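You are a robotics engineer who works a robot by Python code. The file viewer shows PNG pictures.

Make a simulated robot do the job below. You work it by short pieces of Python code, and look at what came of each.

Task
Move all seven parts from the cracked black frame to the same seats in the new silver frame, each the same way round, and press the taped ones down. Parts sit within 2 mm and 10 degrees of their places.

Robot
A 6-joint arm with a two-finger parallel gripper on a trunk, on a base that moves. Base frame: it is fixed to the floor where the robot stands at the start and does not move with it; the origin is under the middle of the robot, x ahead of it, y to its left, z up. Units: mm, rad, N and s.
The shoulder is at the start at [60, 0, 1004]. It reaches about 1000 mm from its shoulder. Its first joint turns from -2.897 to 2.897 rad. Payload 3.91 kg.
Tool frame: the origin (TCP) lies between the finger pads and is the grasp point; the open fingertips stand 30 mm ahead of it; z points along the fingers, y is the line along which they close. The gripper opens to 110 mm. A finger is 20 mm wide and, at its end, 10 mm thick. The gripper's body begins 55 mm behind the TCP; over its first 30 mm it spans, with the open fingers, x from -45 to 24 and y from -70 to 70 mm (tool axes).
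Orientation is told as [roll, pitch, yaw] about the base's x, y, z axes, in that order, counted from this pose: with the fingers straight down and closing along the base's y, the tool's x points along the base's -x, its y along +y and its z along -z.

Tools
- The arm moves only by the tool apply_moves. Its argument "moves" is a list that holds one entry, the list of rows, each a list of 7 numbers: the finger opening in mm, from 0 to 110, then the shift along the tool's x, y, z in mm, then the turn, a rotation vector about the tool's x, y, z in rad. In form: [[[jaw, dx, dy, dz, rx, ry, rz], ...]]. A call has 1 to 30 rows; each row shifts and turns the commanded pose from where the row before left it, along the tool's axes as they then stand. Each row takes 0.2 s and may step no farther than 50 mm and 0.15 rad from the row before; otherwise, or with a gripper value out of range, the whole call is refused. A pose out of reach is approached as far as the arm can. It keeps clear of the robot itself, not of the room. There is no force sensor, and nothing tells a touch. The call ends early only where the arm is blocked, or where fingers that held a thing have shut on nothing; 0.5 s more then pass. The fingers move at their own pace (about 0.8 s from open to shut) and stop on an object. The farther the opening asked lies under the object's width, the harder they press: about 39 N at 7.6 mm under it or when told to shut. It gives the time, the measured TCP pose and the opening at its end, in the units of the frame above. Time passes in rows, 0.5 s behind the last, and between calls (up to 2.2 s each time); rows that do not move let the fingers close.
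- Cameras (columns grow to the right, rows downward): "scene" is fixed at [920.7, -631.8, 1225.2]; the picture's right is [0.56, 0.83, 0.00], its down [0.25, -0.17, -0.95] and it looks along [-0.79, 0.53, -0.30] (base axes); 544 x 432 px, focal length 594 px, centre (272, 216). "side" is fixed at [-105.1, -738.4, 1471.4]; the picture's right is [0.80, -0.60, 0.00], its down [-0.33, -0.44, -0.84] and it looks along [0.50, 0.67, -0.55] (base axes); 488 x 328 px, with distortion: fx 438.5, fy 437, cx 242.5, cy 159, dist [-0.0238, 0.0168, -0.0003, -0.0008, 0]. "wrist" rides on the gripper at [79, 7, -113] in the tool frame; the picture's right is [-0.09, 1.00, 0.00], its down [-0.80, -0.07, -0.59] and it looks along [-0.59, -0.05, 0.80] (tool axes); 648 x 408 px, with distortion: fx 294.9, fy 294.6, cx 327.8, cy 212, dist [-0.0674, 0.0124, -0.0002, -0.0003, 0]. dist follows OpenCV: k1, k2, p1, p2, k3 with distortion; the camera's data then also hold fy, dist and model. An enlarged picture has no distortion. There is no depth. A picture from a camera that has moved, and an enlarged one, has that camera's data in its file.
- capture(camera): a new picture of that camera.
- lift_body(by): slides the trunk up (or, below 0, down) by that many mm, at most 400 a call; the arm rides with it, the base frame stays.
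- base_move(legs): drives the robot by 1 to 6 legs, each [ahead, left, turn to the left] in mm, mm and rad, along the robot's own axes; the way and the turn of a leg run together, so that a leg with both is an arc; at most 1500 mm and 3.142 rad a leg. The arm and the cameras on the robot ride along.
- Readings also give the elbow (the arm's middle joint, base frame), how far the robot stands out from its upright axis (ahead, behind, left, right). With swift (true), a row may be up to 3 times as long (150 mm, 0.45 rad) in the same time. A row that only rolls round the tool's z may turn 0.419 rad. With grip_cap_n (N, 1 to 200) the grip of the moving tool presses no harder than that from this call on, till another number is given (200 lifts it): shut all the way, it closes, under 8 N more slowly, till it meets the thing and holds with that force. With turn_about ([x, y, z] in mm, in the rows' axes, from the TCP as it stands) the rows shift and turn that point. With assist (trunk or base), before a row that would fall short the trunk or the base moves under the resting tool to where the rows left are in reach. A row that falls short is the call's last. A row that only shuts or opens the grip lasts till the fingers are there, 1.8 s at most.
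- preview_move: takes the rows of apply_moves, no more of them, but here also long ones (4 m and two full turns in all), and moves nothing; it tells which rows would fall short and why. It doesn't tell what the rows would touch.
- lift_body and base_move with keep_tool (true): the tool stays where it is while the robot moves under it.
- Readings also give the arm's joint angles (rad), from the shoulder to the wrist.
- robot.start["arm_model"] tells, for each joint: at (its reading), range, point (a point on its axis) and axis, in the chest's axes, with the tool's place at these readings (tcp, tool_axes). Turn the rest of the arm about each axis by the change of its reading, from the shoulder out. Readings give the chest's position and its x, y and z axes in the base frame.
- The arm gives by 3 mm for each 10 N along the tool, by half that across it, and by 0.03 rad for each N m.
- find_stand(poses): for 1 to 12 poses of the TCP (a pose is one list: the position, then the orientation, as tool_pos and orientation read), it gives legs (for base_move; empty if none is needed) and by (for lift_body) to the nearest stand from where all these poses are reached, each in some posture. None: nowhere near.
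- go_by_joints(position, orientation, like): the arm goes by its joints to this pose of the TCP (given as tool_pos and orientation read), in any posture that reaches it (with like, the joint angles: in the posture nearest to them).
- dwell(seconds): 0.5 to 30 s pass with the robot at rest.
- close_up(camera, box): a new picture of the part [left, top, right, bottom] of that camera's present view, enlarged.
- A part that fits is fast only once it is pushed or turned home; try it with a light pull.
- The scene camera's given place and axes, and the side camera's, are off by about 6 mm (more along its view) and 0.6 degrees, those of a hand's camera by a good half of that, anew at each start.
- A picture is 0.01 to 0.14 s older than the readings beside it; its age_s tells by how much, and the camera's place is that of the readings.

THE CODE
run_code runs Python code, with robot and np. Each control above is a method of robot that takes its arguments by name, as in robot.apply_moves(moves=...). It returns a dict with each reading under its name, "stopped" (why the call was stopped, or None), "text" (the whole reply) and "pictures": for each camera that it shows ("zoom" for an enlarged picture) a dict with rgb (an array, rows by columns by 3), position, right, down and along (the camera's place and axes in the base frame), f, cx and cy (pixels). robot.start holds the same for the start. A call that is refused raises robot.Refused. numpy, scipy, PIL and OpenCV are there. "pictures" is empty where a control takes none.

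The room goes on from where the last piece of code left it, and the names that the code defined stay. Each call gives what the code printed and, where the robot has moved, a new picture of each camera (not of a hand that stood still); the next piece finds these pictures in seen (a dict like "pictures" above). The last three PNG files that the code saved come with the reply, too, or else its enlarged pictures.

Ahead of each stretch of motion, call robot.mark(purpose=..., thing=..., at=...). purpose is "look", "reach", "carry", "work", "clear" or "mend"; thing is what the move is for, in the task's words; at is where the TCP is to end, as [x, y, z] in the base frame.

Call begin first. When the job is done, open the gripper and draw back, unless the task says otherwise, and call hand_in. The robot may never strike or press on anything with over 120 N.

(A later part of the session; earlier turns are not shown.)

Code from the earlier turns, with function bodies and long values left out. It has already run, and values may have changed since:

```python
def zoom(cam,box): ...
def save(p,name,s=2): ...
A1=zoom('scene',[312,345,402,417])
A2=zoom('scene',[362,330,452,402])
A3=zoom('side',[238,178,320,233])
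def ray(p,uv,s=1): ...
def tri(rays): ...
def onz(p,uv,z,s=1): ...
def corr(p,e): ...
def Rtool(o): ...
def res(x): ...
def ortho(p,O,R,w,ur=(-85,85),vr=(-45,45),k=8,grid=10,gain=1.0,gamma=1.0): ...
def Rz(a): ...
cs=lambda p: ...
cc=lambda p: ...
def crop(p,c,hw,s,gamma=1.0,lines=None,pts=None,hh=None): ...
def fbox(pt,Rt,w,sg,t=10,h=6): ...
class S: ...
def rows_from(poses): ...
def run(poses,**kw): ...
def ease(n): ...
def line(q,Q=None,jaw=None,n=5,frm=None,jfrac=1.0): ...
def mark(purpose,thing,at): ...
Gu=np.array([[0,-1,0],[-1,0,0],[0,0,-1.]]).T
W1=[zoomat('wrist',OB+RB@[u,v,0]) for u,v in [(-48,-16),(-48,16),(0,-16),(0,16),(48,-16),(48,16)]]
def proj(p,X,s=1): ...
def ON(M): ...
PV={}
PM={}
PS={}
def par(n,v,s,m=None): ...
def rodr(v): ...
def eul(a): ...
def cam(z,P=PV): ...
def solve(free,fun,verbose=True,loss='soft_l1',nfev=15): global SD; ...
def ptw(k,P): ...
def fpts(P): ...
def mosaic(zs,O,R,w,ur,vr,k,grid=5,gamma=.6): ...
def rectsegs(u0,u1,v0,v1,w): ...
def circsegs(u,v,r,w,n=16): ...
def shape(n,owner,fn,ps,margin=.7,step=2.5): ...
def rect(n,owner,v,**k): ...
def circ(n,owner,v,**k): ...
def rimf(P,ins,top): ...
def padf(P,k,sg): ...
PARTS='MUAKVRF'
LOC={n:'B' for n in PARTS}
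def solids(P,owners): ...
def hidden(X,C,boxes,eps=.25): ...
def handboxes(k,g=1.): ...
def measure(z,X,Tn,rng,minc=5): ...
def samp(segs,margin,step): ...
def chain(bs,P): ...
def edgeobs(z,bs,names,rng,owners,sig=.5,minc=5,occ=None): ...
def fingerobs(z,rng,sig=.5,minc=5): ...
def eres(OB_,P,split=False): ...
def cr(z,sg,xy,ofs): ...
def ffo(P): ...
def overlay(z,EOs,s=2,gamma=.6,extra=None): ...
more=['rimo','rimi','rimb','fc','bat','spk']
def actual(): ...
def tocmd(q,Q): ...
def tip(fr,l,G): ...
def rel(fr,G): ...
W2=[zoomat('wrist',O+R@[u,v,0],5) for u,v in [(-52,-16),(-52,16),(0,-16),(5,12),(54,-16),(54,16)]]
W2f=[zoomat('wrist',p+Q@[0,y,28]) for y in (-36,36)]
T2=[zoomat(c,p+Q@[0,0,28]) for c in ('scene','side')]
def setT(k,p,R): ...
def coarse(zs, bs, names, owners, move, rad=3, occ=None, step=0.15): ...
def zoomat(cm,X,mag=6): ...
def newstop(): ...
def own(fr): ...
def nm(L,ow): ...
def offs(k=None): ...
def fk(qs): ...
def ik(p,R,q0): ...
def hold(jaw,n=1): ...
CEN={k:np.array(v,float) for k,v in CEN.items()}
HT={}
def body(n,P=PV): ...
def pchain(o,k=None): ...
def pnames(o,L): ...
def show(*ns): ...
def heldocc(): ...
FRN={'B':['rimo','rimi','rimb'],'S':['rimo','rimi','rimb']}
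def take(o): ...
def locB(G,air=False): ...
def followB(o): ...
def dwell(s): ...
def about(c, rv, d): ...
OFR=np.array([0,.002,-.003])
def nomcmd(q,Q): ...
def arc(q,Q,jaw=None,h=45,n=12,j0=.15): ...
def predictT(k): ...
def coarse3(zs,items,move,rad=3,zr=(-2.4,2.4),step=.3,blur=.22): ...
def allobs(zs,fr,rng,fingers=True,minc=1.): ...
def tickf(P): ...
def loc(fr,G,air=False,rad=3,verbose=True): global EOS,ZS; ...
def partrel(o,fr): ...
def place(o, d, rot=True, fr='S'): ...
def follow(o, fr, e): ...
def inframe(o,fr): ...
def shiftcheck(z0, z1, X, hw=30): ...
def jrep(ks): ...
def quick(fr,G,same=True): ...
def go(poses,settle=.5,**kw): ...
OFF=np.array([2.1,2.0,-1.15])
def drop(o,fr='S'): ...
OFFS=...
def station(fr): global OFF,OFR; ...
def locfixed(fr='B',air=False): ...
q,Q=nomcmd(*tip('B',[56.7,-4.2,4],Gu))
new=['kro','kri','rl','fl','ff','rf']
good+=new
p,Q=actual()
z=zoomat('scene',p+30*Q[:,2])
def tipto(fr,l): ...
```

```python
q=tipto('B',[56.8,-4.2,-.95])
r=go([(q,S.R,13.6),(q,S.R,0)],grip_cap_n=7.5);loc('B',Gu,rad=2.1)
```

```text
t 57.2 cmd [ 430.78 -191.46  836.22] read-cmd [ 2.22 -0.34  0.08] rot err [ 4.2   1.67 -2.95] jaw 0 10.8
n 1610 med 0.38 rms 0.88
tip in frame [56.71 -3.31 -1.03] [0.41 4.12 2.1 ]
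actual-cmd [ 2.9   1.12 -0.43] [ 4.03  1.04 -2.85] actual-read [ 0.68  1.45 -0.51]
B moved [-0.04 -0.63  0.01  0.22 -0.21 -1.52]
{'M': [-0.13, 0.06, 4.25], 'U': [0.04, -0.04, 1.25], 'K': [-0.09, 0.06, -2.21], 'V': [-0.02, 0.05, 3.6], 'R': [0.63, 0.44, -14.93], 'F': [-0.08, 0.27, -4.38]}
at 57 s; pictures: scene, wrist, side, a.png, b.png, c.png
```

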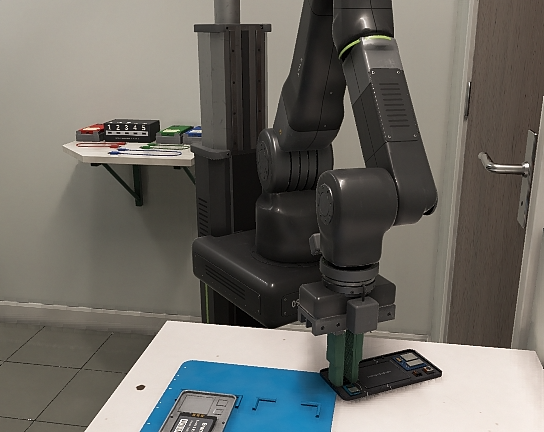

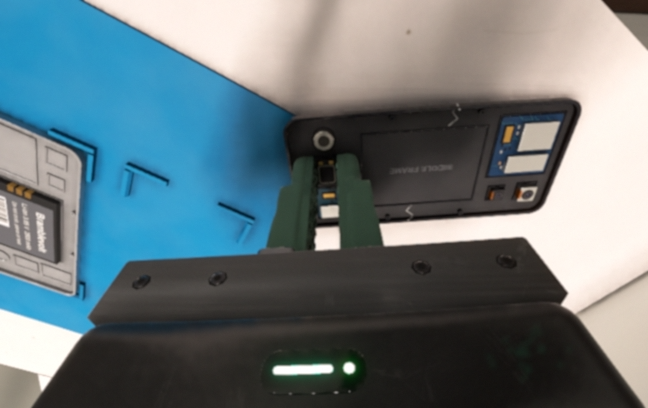

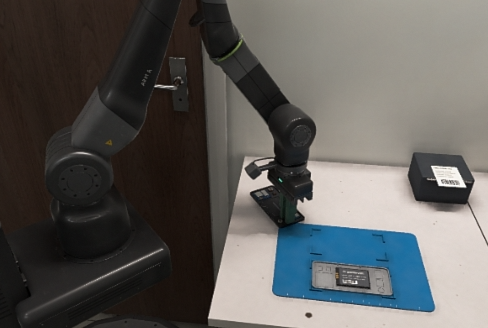

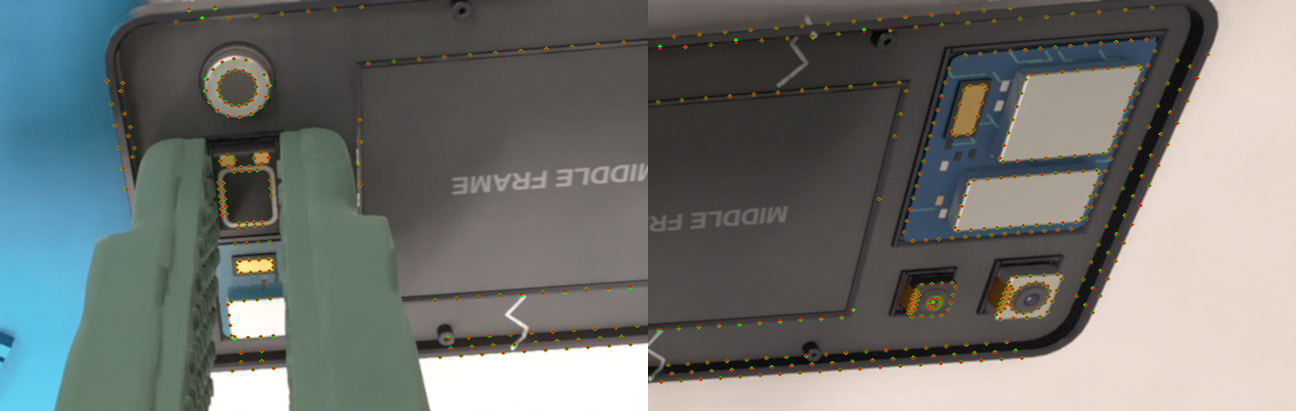

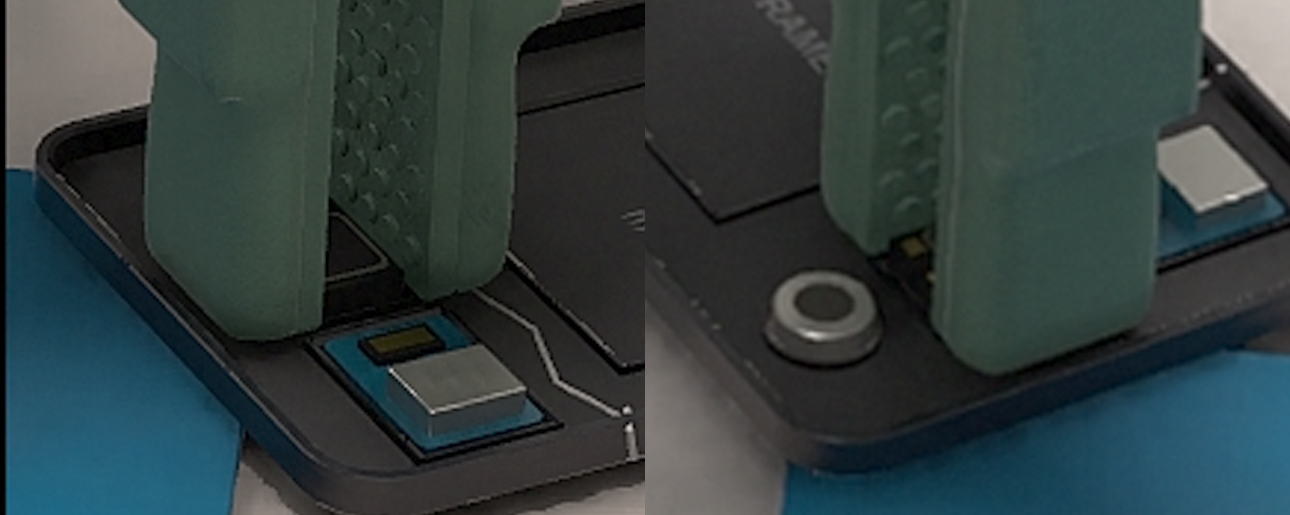

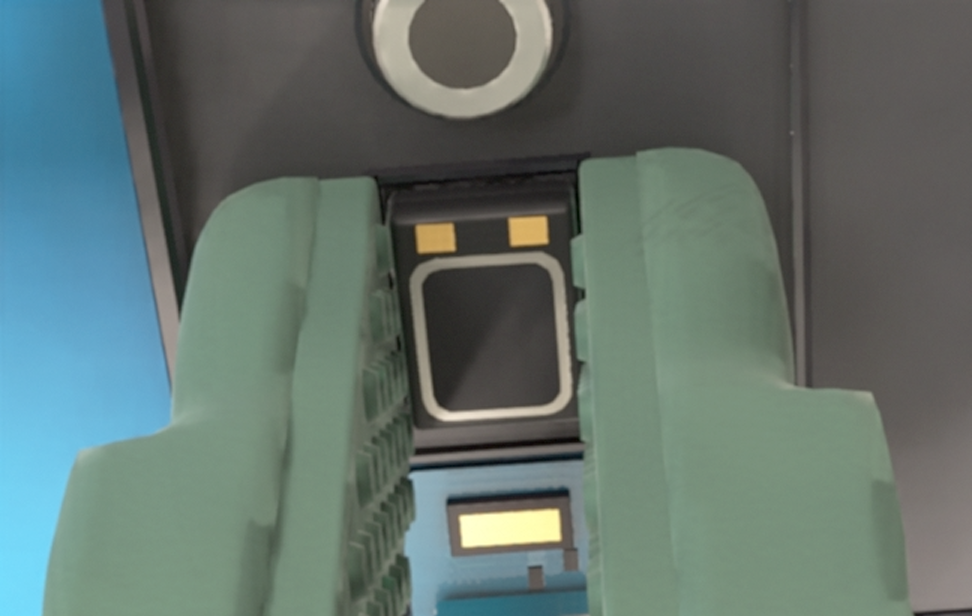

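```python
Brest=PV['B'].copy();take('K');O,R=body('B')
q,Q=about(O+R@CEN['K'],R@[0,-.04,0],R@[0,0,3.5]);mark('work','speaker',q)
r=go(line(q,Q,0,n=5));loc('B',Gu,air=True,rad=2.1)
```

```text
t 59.0 cmd [ 431.02 -190.14  839.67] read-cmd [ 1.28  1.34 -1.07] rot err [ 7.29  1.94 -1.03] jaw 0 10.8
n 1619 med 0.38 rms 0.93
tip in frame [55.24 -3.53  2.21] [ -0.95 -34.67   1.07]
actual-cmd [ 3.04  2.53 -0.71] [ 5.53  2.4  -3.46] actual-read [1.76 1.18 0.35]
B moved [ 0.03  0.04 -0.   -0.45  0.03  0.56]
{'M': [-0.16, 0.08, 3.42], 'U': [0.01, -0.0, 1.91], 'V': [-0.03, 0.03, 4.1], 'R': [0.64, 0.47, -15.72], 'F': [-0.08, 0.3, -6.62]}
qK [-0.08  0.06 -0.04 -6.64 -1.21 -2.31] +- [0.04 0.04 0.06 3.54 9.45 2.63]
held K vs seat [-1.5  -0.17  3.21] [ -7.92 -39.99  -3.47]
at 59 s; pictures: scene, wrist, side, a.png, b.png, c.png
```

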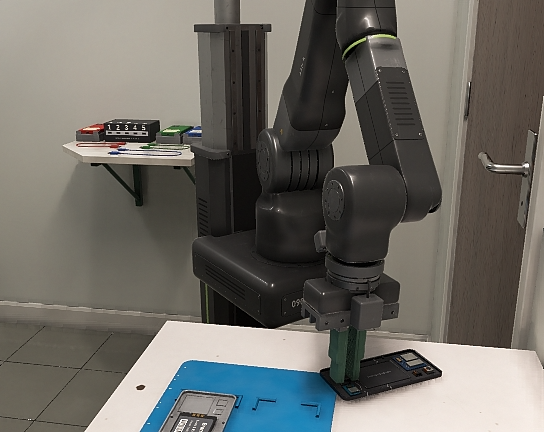

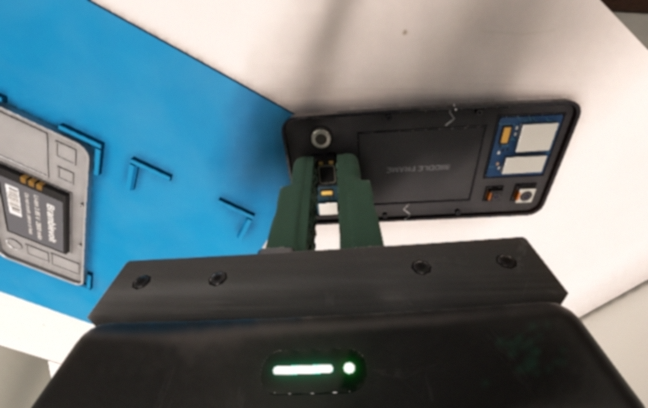

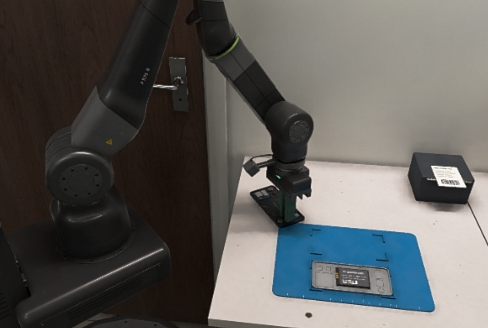

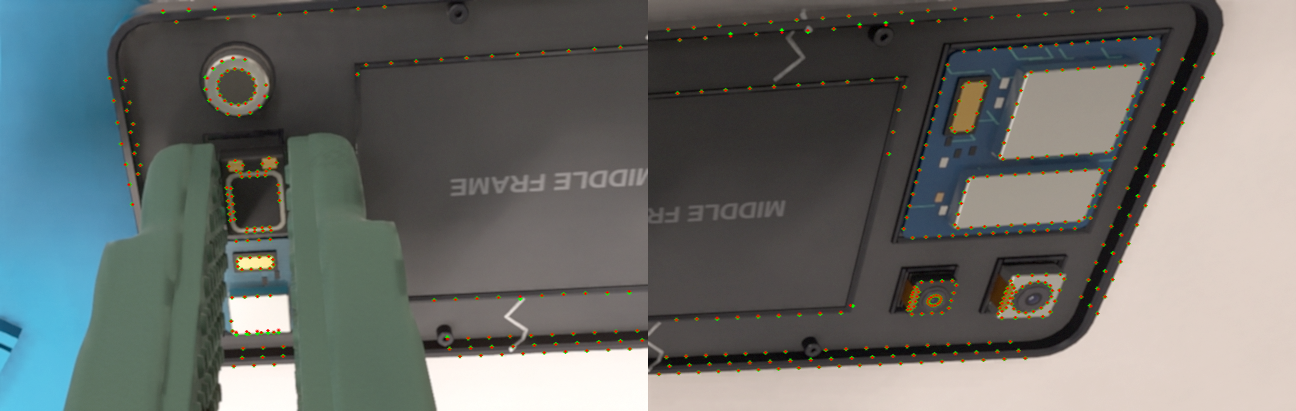

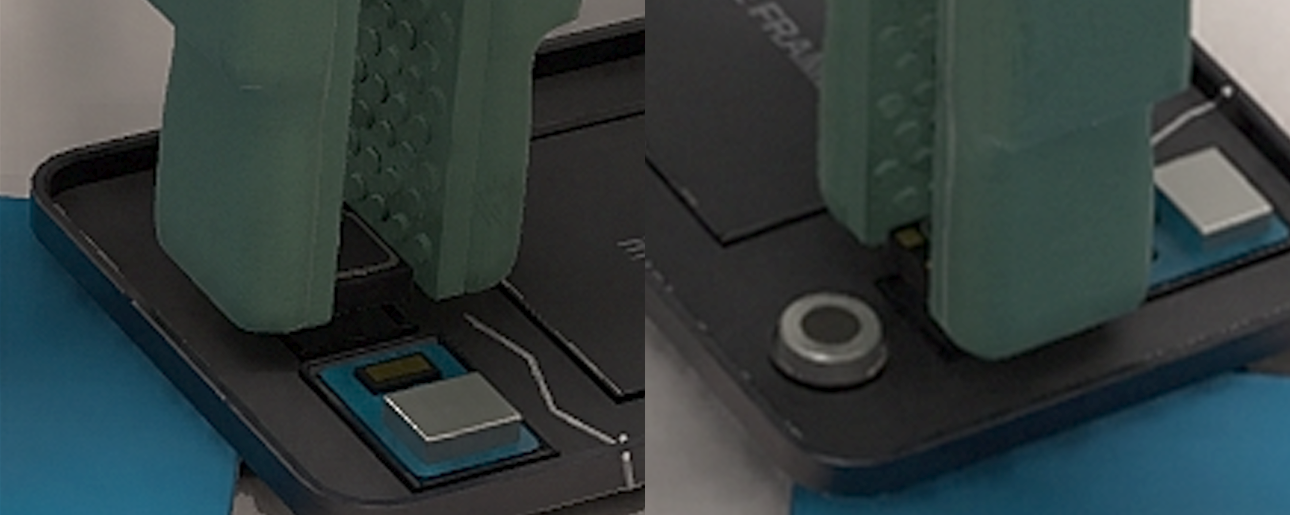

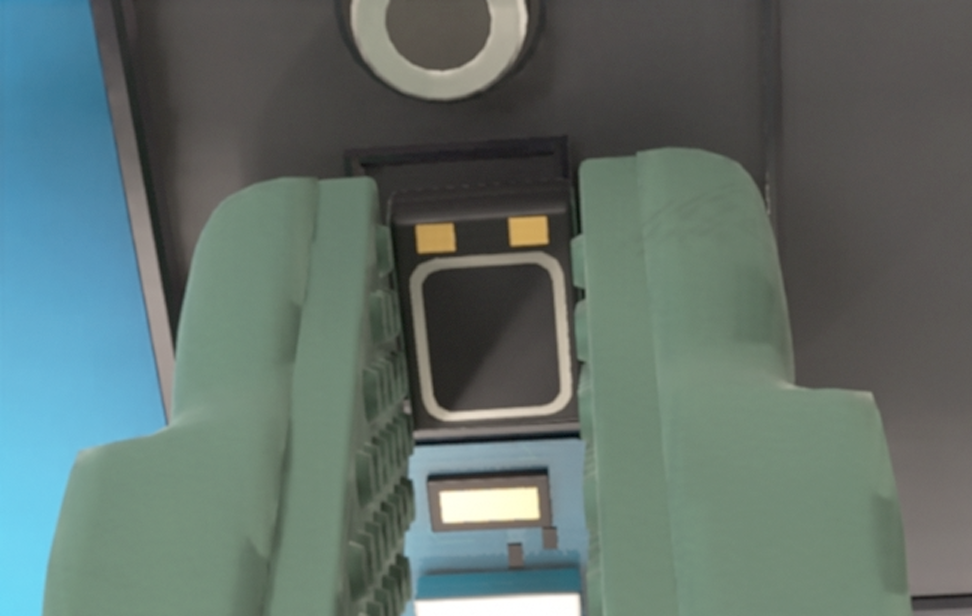

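```python
def seatpose(o,d,fr='S'):
    # real TCP pose that puts the held part at its seat + d
    O,R=body(fr);a,A=chain(('h'+o,'q'+o),PV);Q=R@A.T;return O+R@np.array(d,float)-Q@a,Q
def carry(o,name,h=3.5):
    station('S');mark('carry',name,seatpose(o,[0,0,0])[0]);q,Q=nomcmd(*seatpose(o,[0,0,h]));return go(arc(q,Q,0,h=40))
carry('K','speaker');loc('S',Gu)
```

```text
t 63.3 cmd [ 450.22 -439.31  840.25] read-cmd [ 2.18 -0.59 -1.45] rot err [ 4.2   3.06 -4.75] jaw 0 10.8
n 1349 med 0.52 rms 0.99
tip in frame [57.85 -3.24  1.45] [ 6.65  8.69 -2.27]
actual-cmd [ 3.24  1.04 -2.15] [ 3.04  5.17 -4.91] actual-read [ 1.06  1.63 -0.7 ]
S moved [ 0.25 -0.02  0.01 -0.03 -0.07 -0.73]
{'A': [0.06, -0.01, -0.53]}
qK [ -0.12  -0.15   0.33 -12.36   1.96  -1.97] +- [ 0.04  0.08  0.14  3.64 10.21  2.73]
held K vs seat [ 1.01 -0.07  2.8 ] [-6.12  6.58 -6.31]
at 63 s; pictures: scene, wrist, side, a.png, b.png, c.png
```

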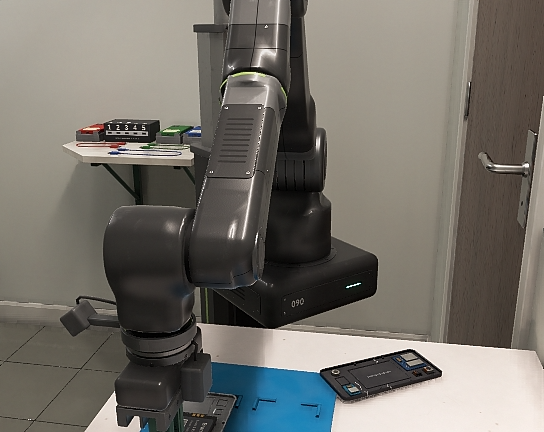

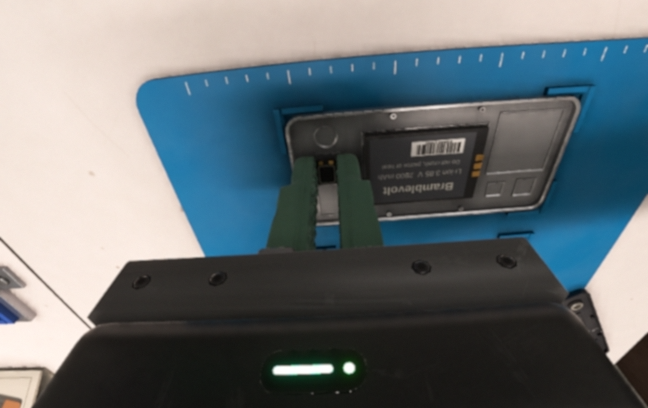

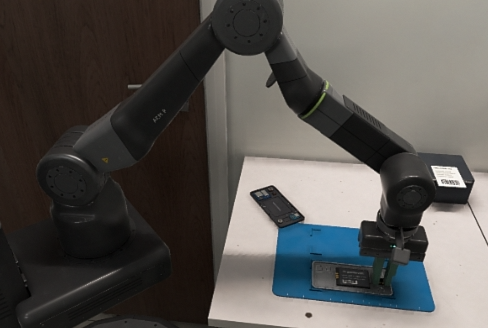

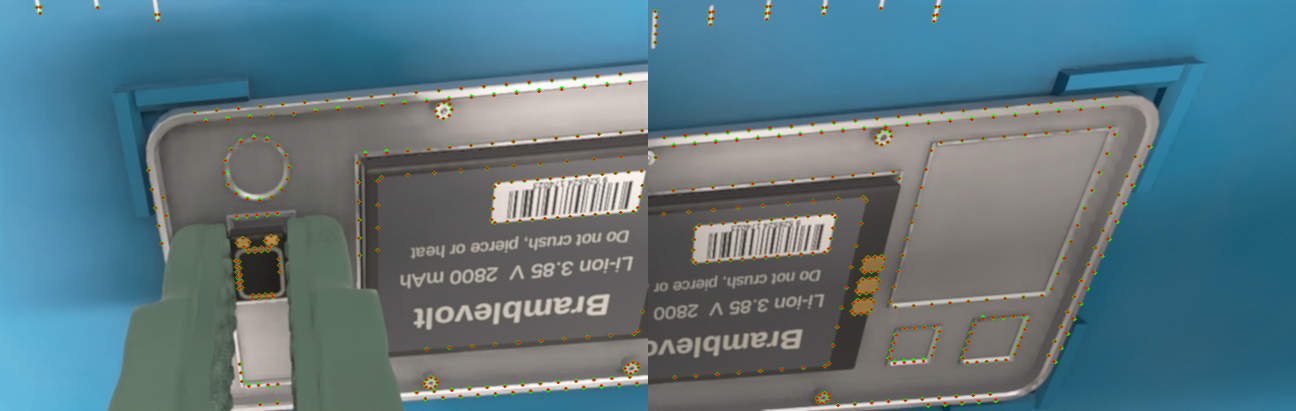

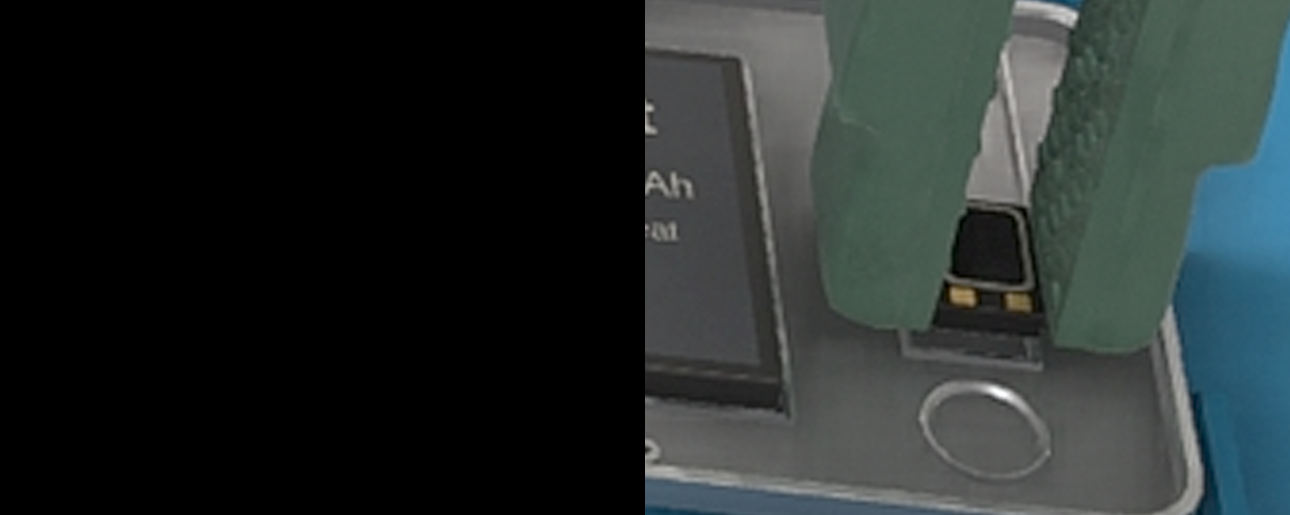

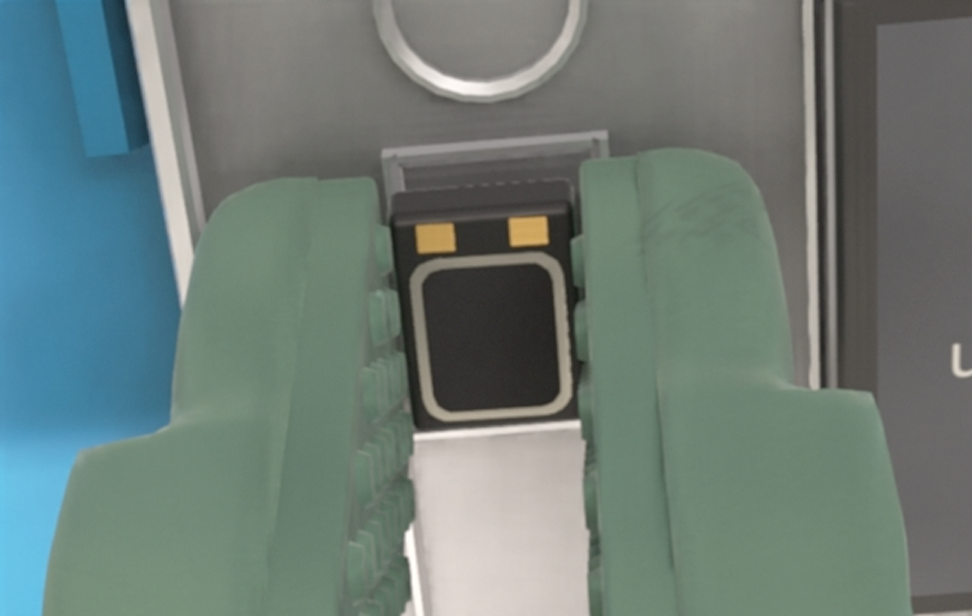

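```python
HELDP=np.array([.15,.2,.03,.006,.006,.01])
def take(o):
    p,Q=actual();O,R=body(LOC[o]);HT[o]=(Q.T@(O-p),Q.T@R);LOC[o]='H';PM['q'+o]=PV['q'+o].copy();PS['q'+o]=HELDP.copy()
PV['qK']=PM['qK'].copy();PS['qK']=HELDP.copy()
def sink(q,jaw=None,n=3):
    jaw=S.jaw if jaw is None else jaw;d=q-S.p
    return [(S.p+d*[min(1,1.6*(i+1)/n),min(1,1.6*(i+1)/n),s],S.R,jaw) for i,s in enumerate(ease(n))]
q,Q=place('K',[0,0,-.1],False)
r=go(sink(q));loc('S',Gu,rad=1.8)
```

```text
t 64.6 cmd [ 449.39 -438.68  837.67] read-cmd [ 0.71  1.48 -1.17] rot err [ 2.07  6.6  -2.75] jaw 0 10.8
n 1325 med 0.52 rms 1.0
tip in frame [55.65 -3.15 -0.41] [ 5.43  8.86 -2.14]
actual-cmd [ 2.56  2.33 -1.43] [ 2.04  5.99 -4.52] actual-read [ 1.85  0.84 -0.25]
S moved [-0.06  0.26 -0.01 -0.06 -0.3   0.26]
{'A': [0.07, -0.02, -0.59]}
qK [-0.07  0.04  0.01 -6.29 -0.22 -2.25] +- [0.02 0.02 0.03 2.98 5.21 2.56]
held K vs seat [-1.14  0.21  0.63] [-1.29  4.56 -6.49]
at 65 s; pictures: scene, wrist, side, a.png, b.png, c.png
```

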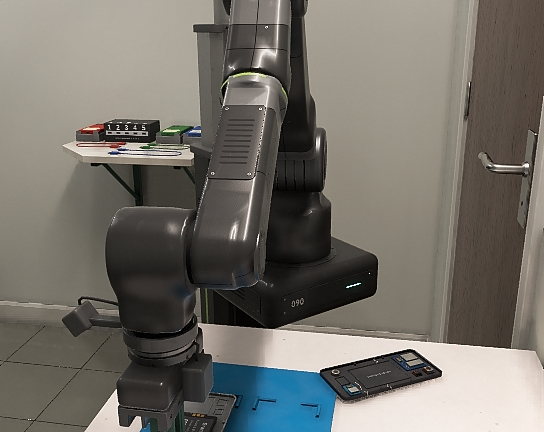

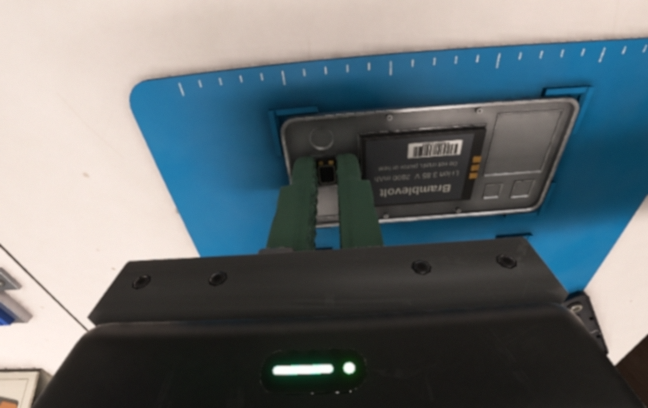

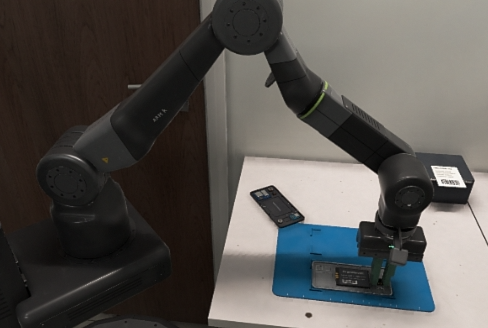

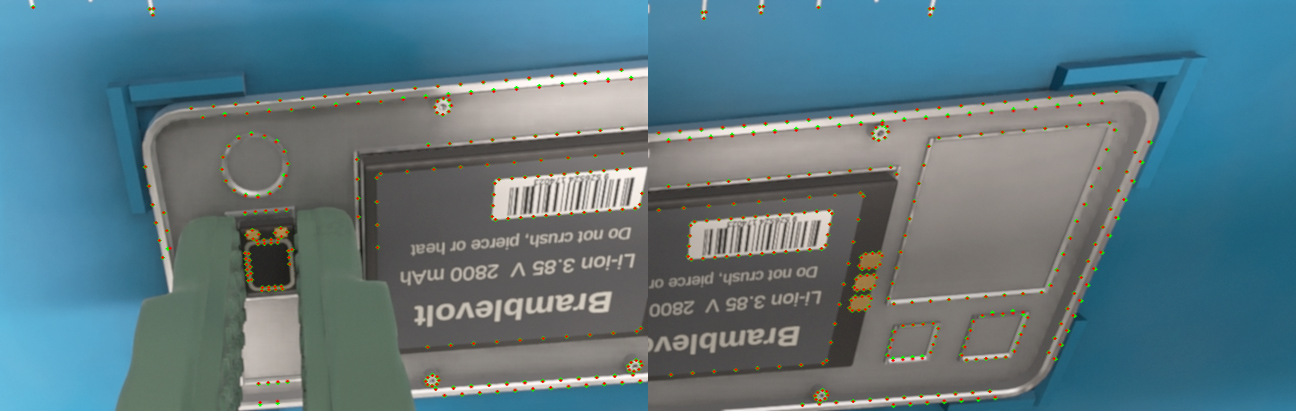

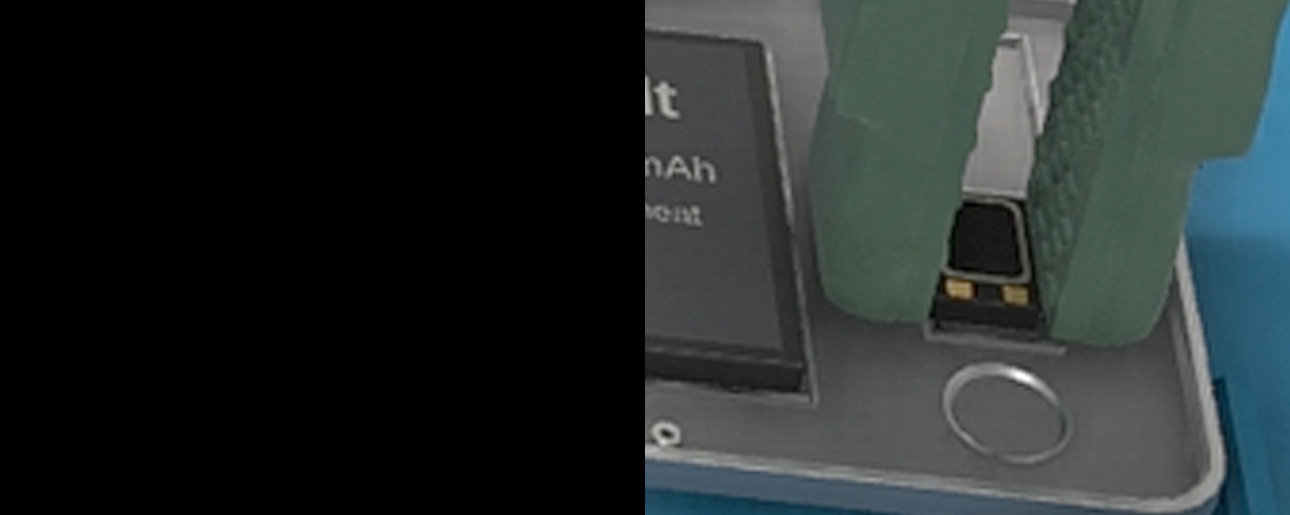

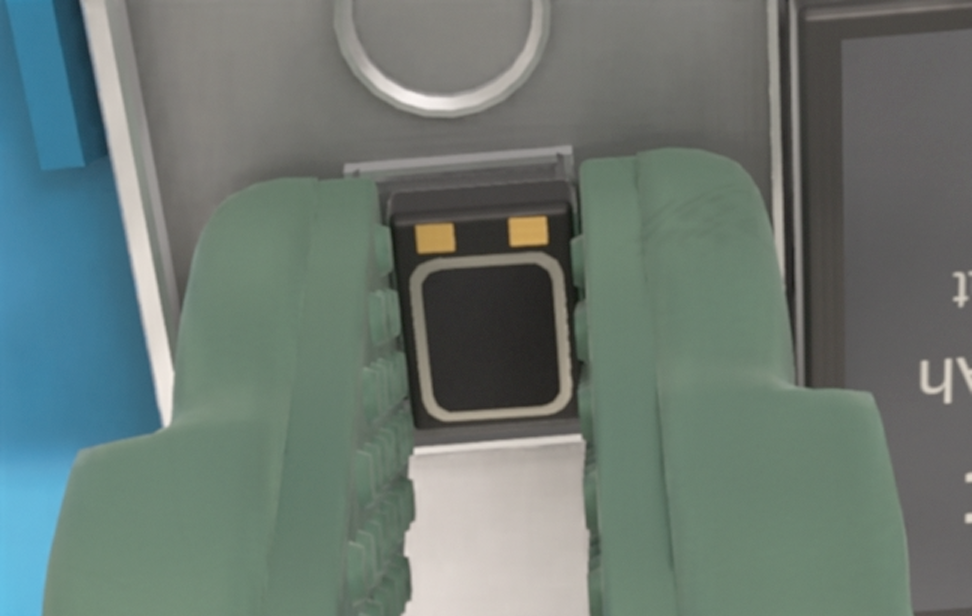

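```python
MU={'S':np.array([2.55,1.7,-1.45]),'B':np.array([2.5,2.0,-.65])}
def shrink(fr,rho=.5):
    p,Q=actual();return (1-rho)*((p-S.p)-MU[fr])
q,Q=place('K',[0,0,-.1],False)
r=go([(q+shrink('S'),S.R,0)]);loc('S',Gu,rad=1.8)
```

```text
t 65.7 cmd [ 450.05 -439.33  836.95] read-cmd [ 0.75 -0.07 -1.65] rot err [-0.75  3.77 -4.78] jaw 0 10.8
n 1336 med 0.51 rms 1.02
tip in frame [56.3  -3.22 -1.1 ] [ 6.04  9.51 -2.07]
actual-cmd [ 2.31  2.47 -1.38] [ 2.77  5.89 -4.53] actual-read [1.56 2.54 0.27]
S moved [ 0.    0.03 -0.   -0.04 -0.21 -0.07]
{'A': [0.09, -0.02, -0.56]}
qK [-0.07  0.04  0.01 -7.56 -0.02 -2.35] +- [0.02 0.02 0.03 2.97 5.2  2.55]
held K vs seat [-0.49  0.14 -0.06] [-1.95  5.42 -6.51]
at 66 s; pictures: scene, wrist, side, a.png, b.png, c.png
```

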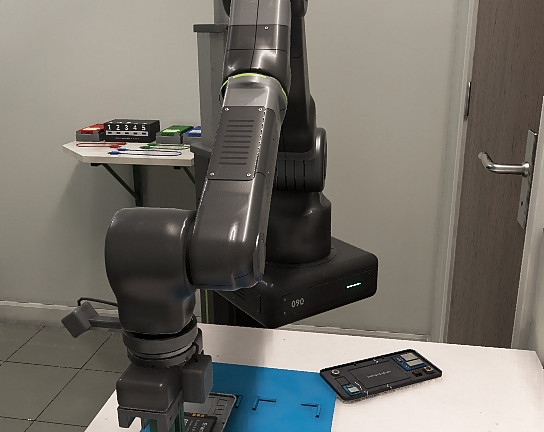

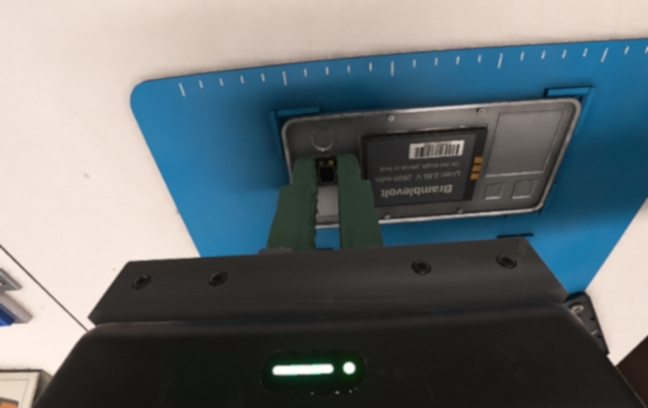

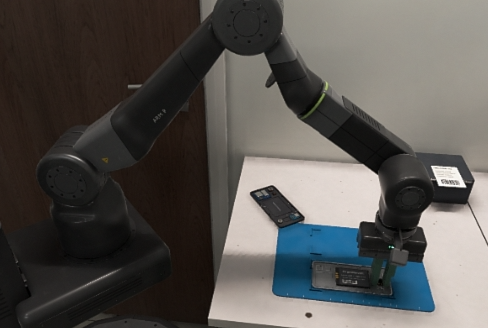

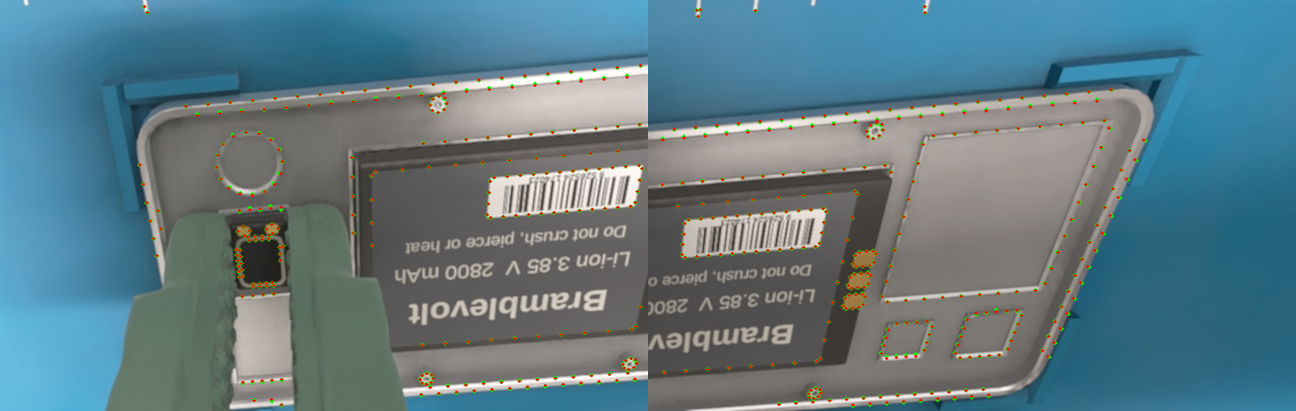

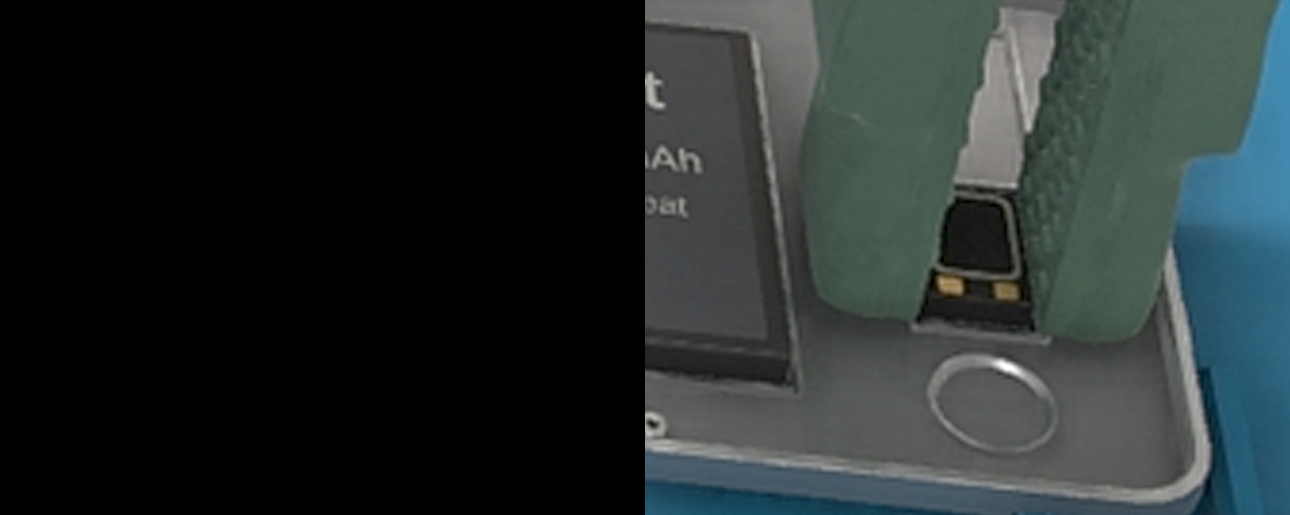

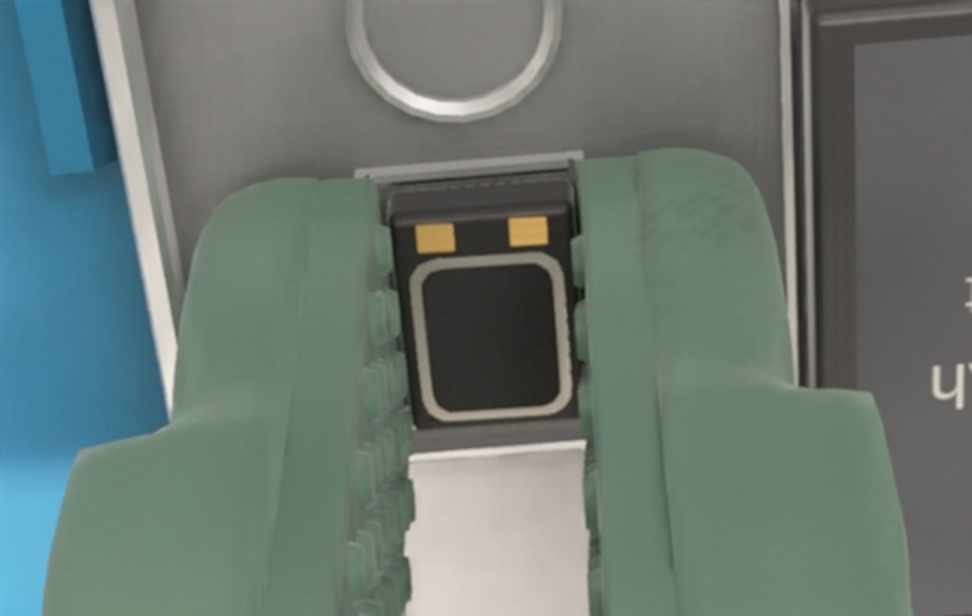

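```python
q=S.p+[0,0,-3.7];mark('work','speaker',q)
r=go(line(q,None,0,n=4),settle=2,grip_cap_n=10);loc('S',Gu,rad=1.8)
```

```text
t 68.7 cmd [ 450.05 -439.33  833.25] read-cmd [ 0.65 -0.67  2.75] rot err [2.06 3.78 4.24] jaw 0 10.4
n 1334 med 0.5 rms 1.05
tip in frame [56.52 -3.26 -1.6 ] [6.11 9.77 8.25]
actual-cmd [2.42 1.85 1.82] [3.01 5.93 4.66] actual-read [ 1.77  2.52 -0.93]
S moved [ 0.03 -0.38  0.    0.06 -0.02 -1.14]
{'A': [0.1, -0.02, -0.55]}
qK [-0.1   0.05  0.01 -7.73 -0.03 -1.75] +- [0.02 0.02 0.03 2.96 5.2  2.55]
held K vs seat [-0.3   0.1  -0.56] [-2.02  5.62  4.41]
at 69 s; pictures: scene, wrist, side, a.png, b.png, c.png
```

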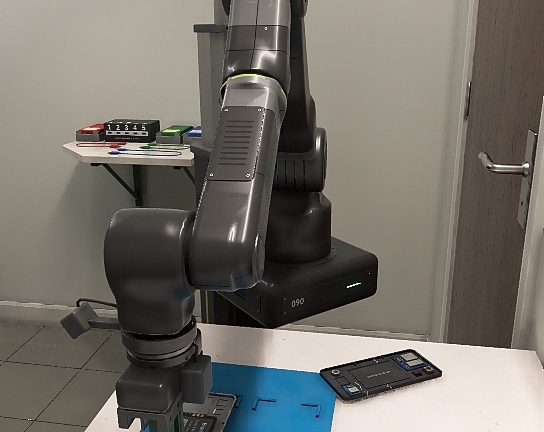

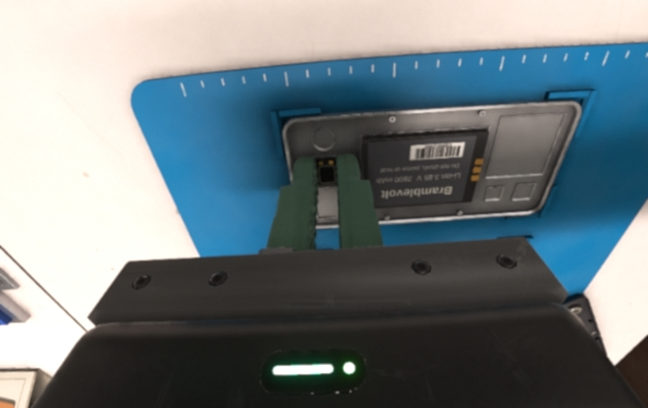

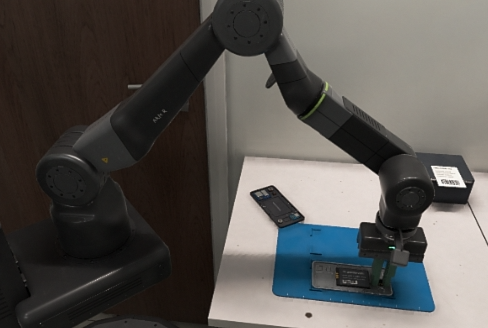

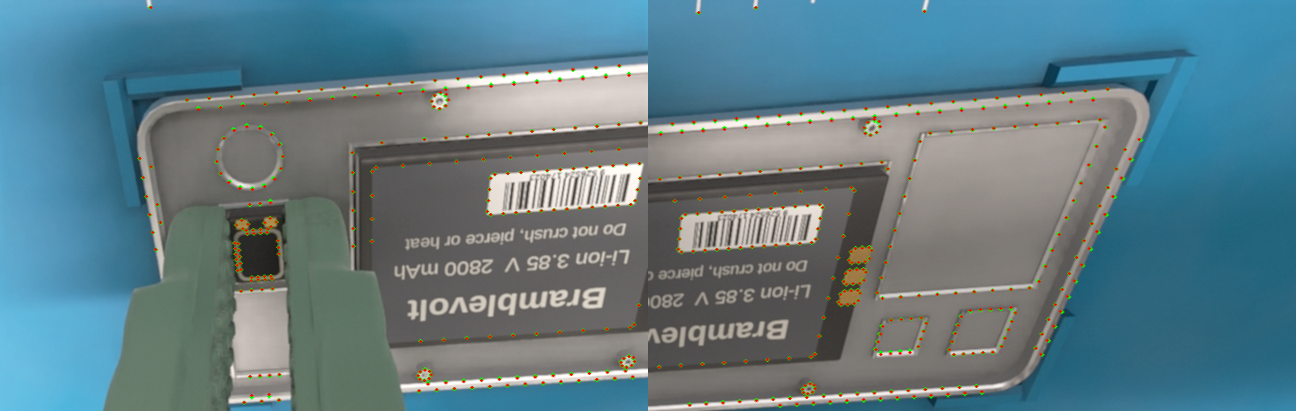

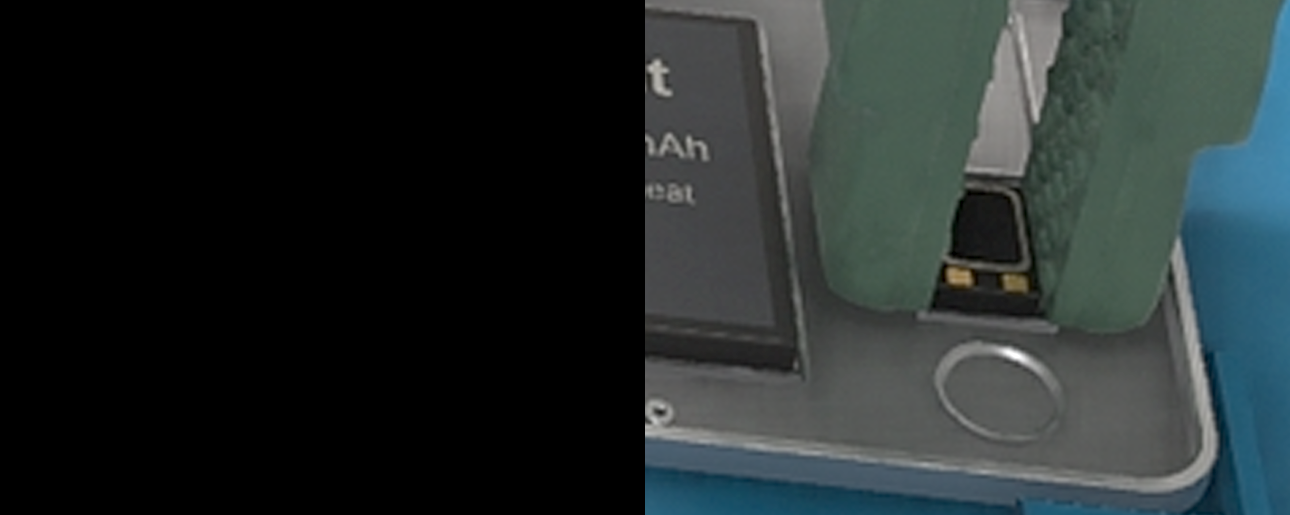

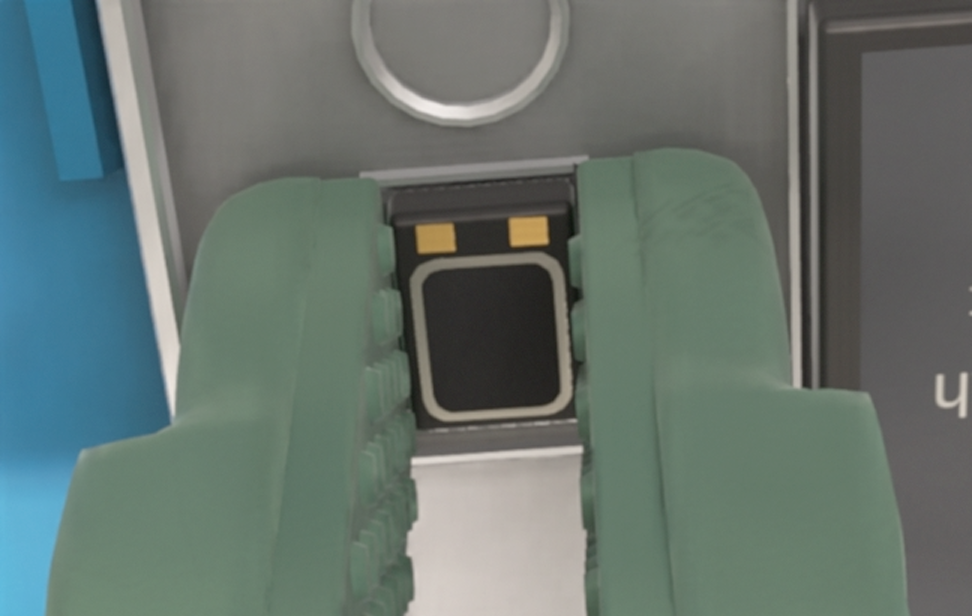

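```python
q=S.p+[0,0,3.0];mark('clear','speaker',q)
r=go(line(q,None,0,n=3)+[(q,S.R,13.7)]);drop('K');PV['qK'][:2]*=.5;loc('S',Gu,rad=1.8)
```

```text
t 71.0 cmd [ 450.05 -439.33  836.25] read-cmd [ 1.65 -0.27 -1.35] rot err [2.06 3.78 4.24] jaw 13.7 14.6
n 1155 med 0.66 rms 1.4
tip in frame [55.65 -2.99 -2.23] [10.47 10.18  5.84]
actual-cmd [ 1.9   2.24 -1.82] [6.45 3.16 3.54] actual-read [ 0.25  2.51 -0.46]
S moved [-0.06 -0.36  0.    0.05  0.06  1.3 ]
{'A': [0.19, -0.23, 9.47], 'K': [-0.23, -0.01, 2.87]}
at 71 s; pictures: scene, wrist, side, a.png, b.png, c.png
```

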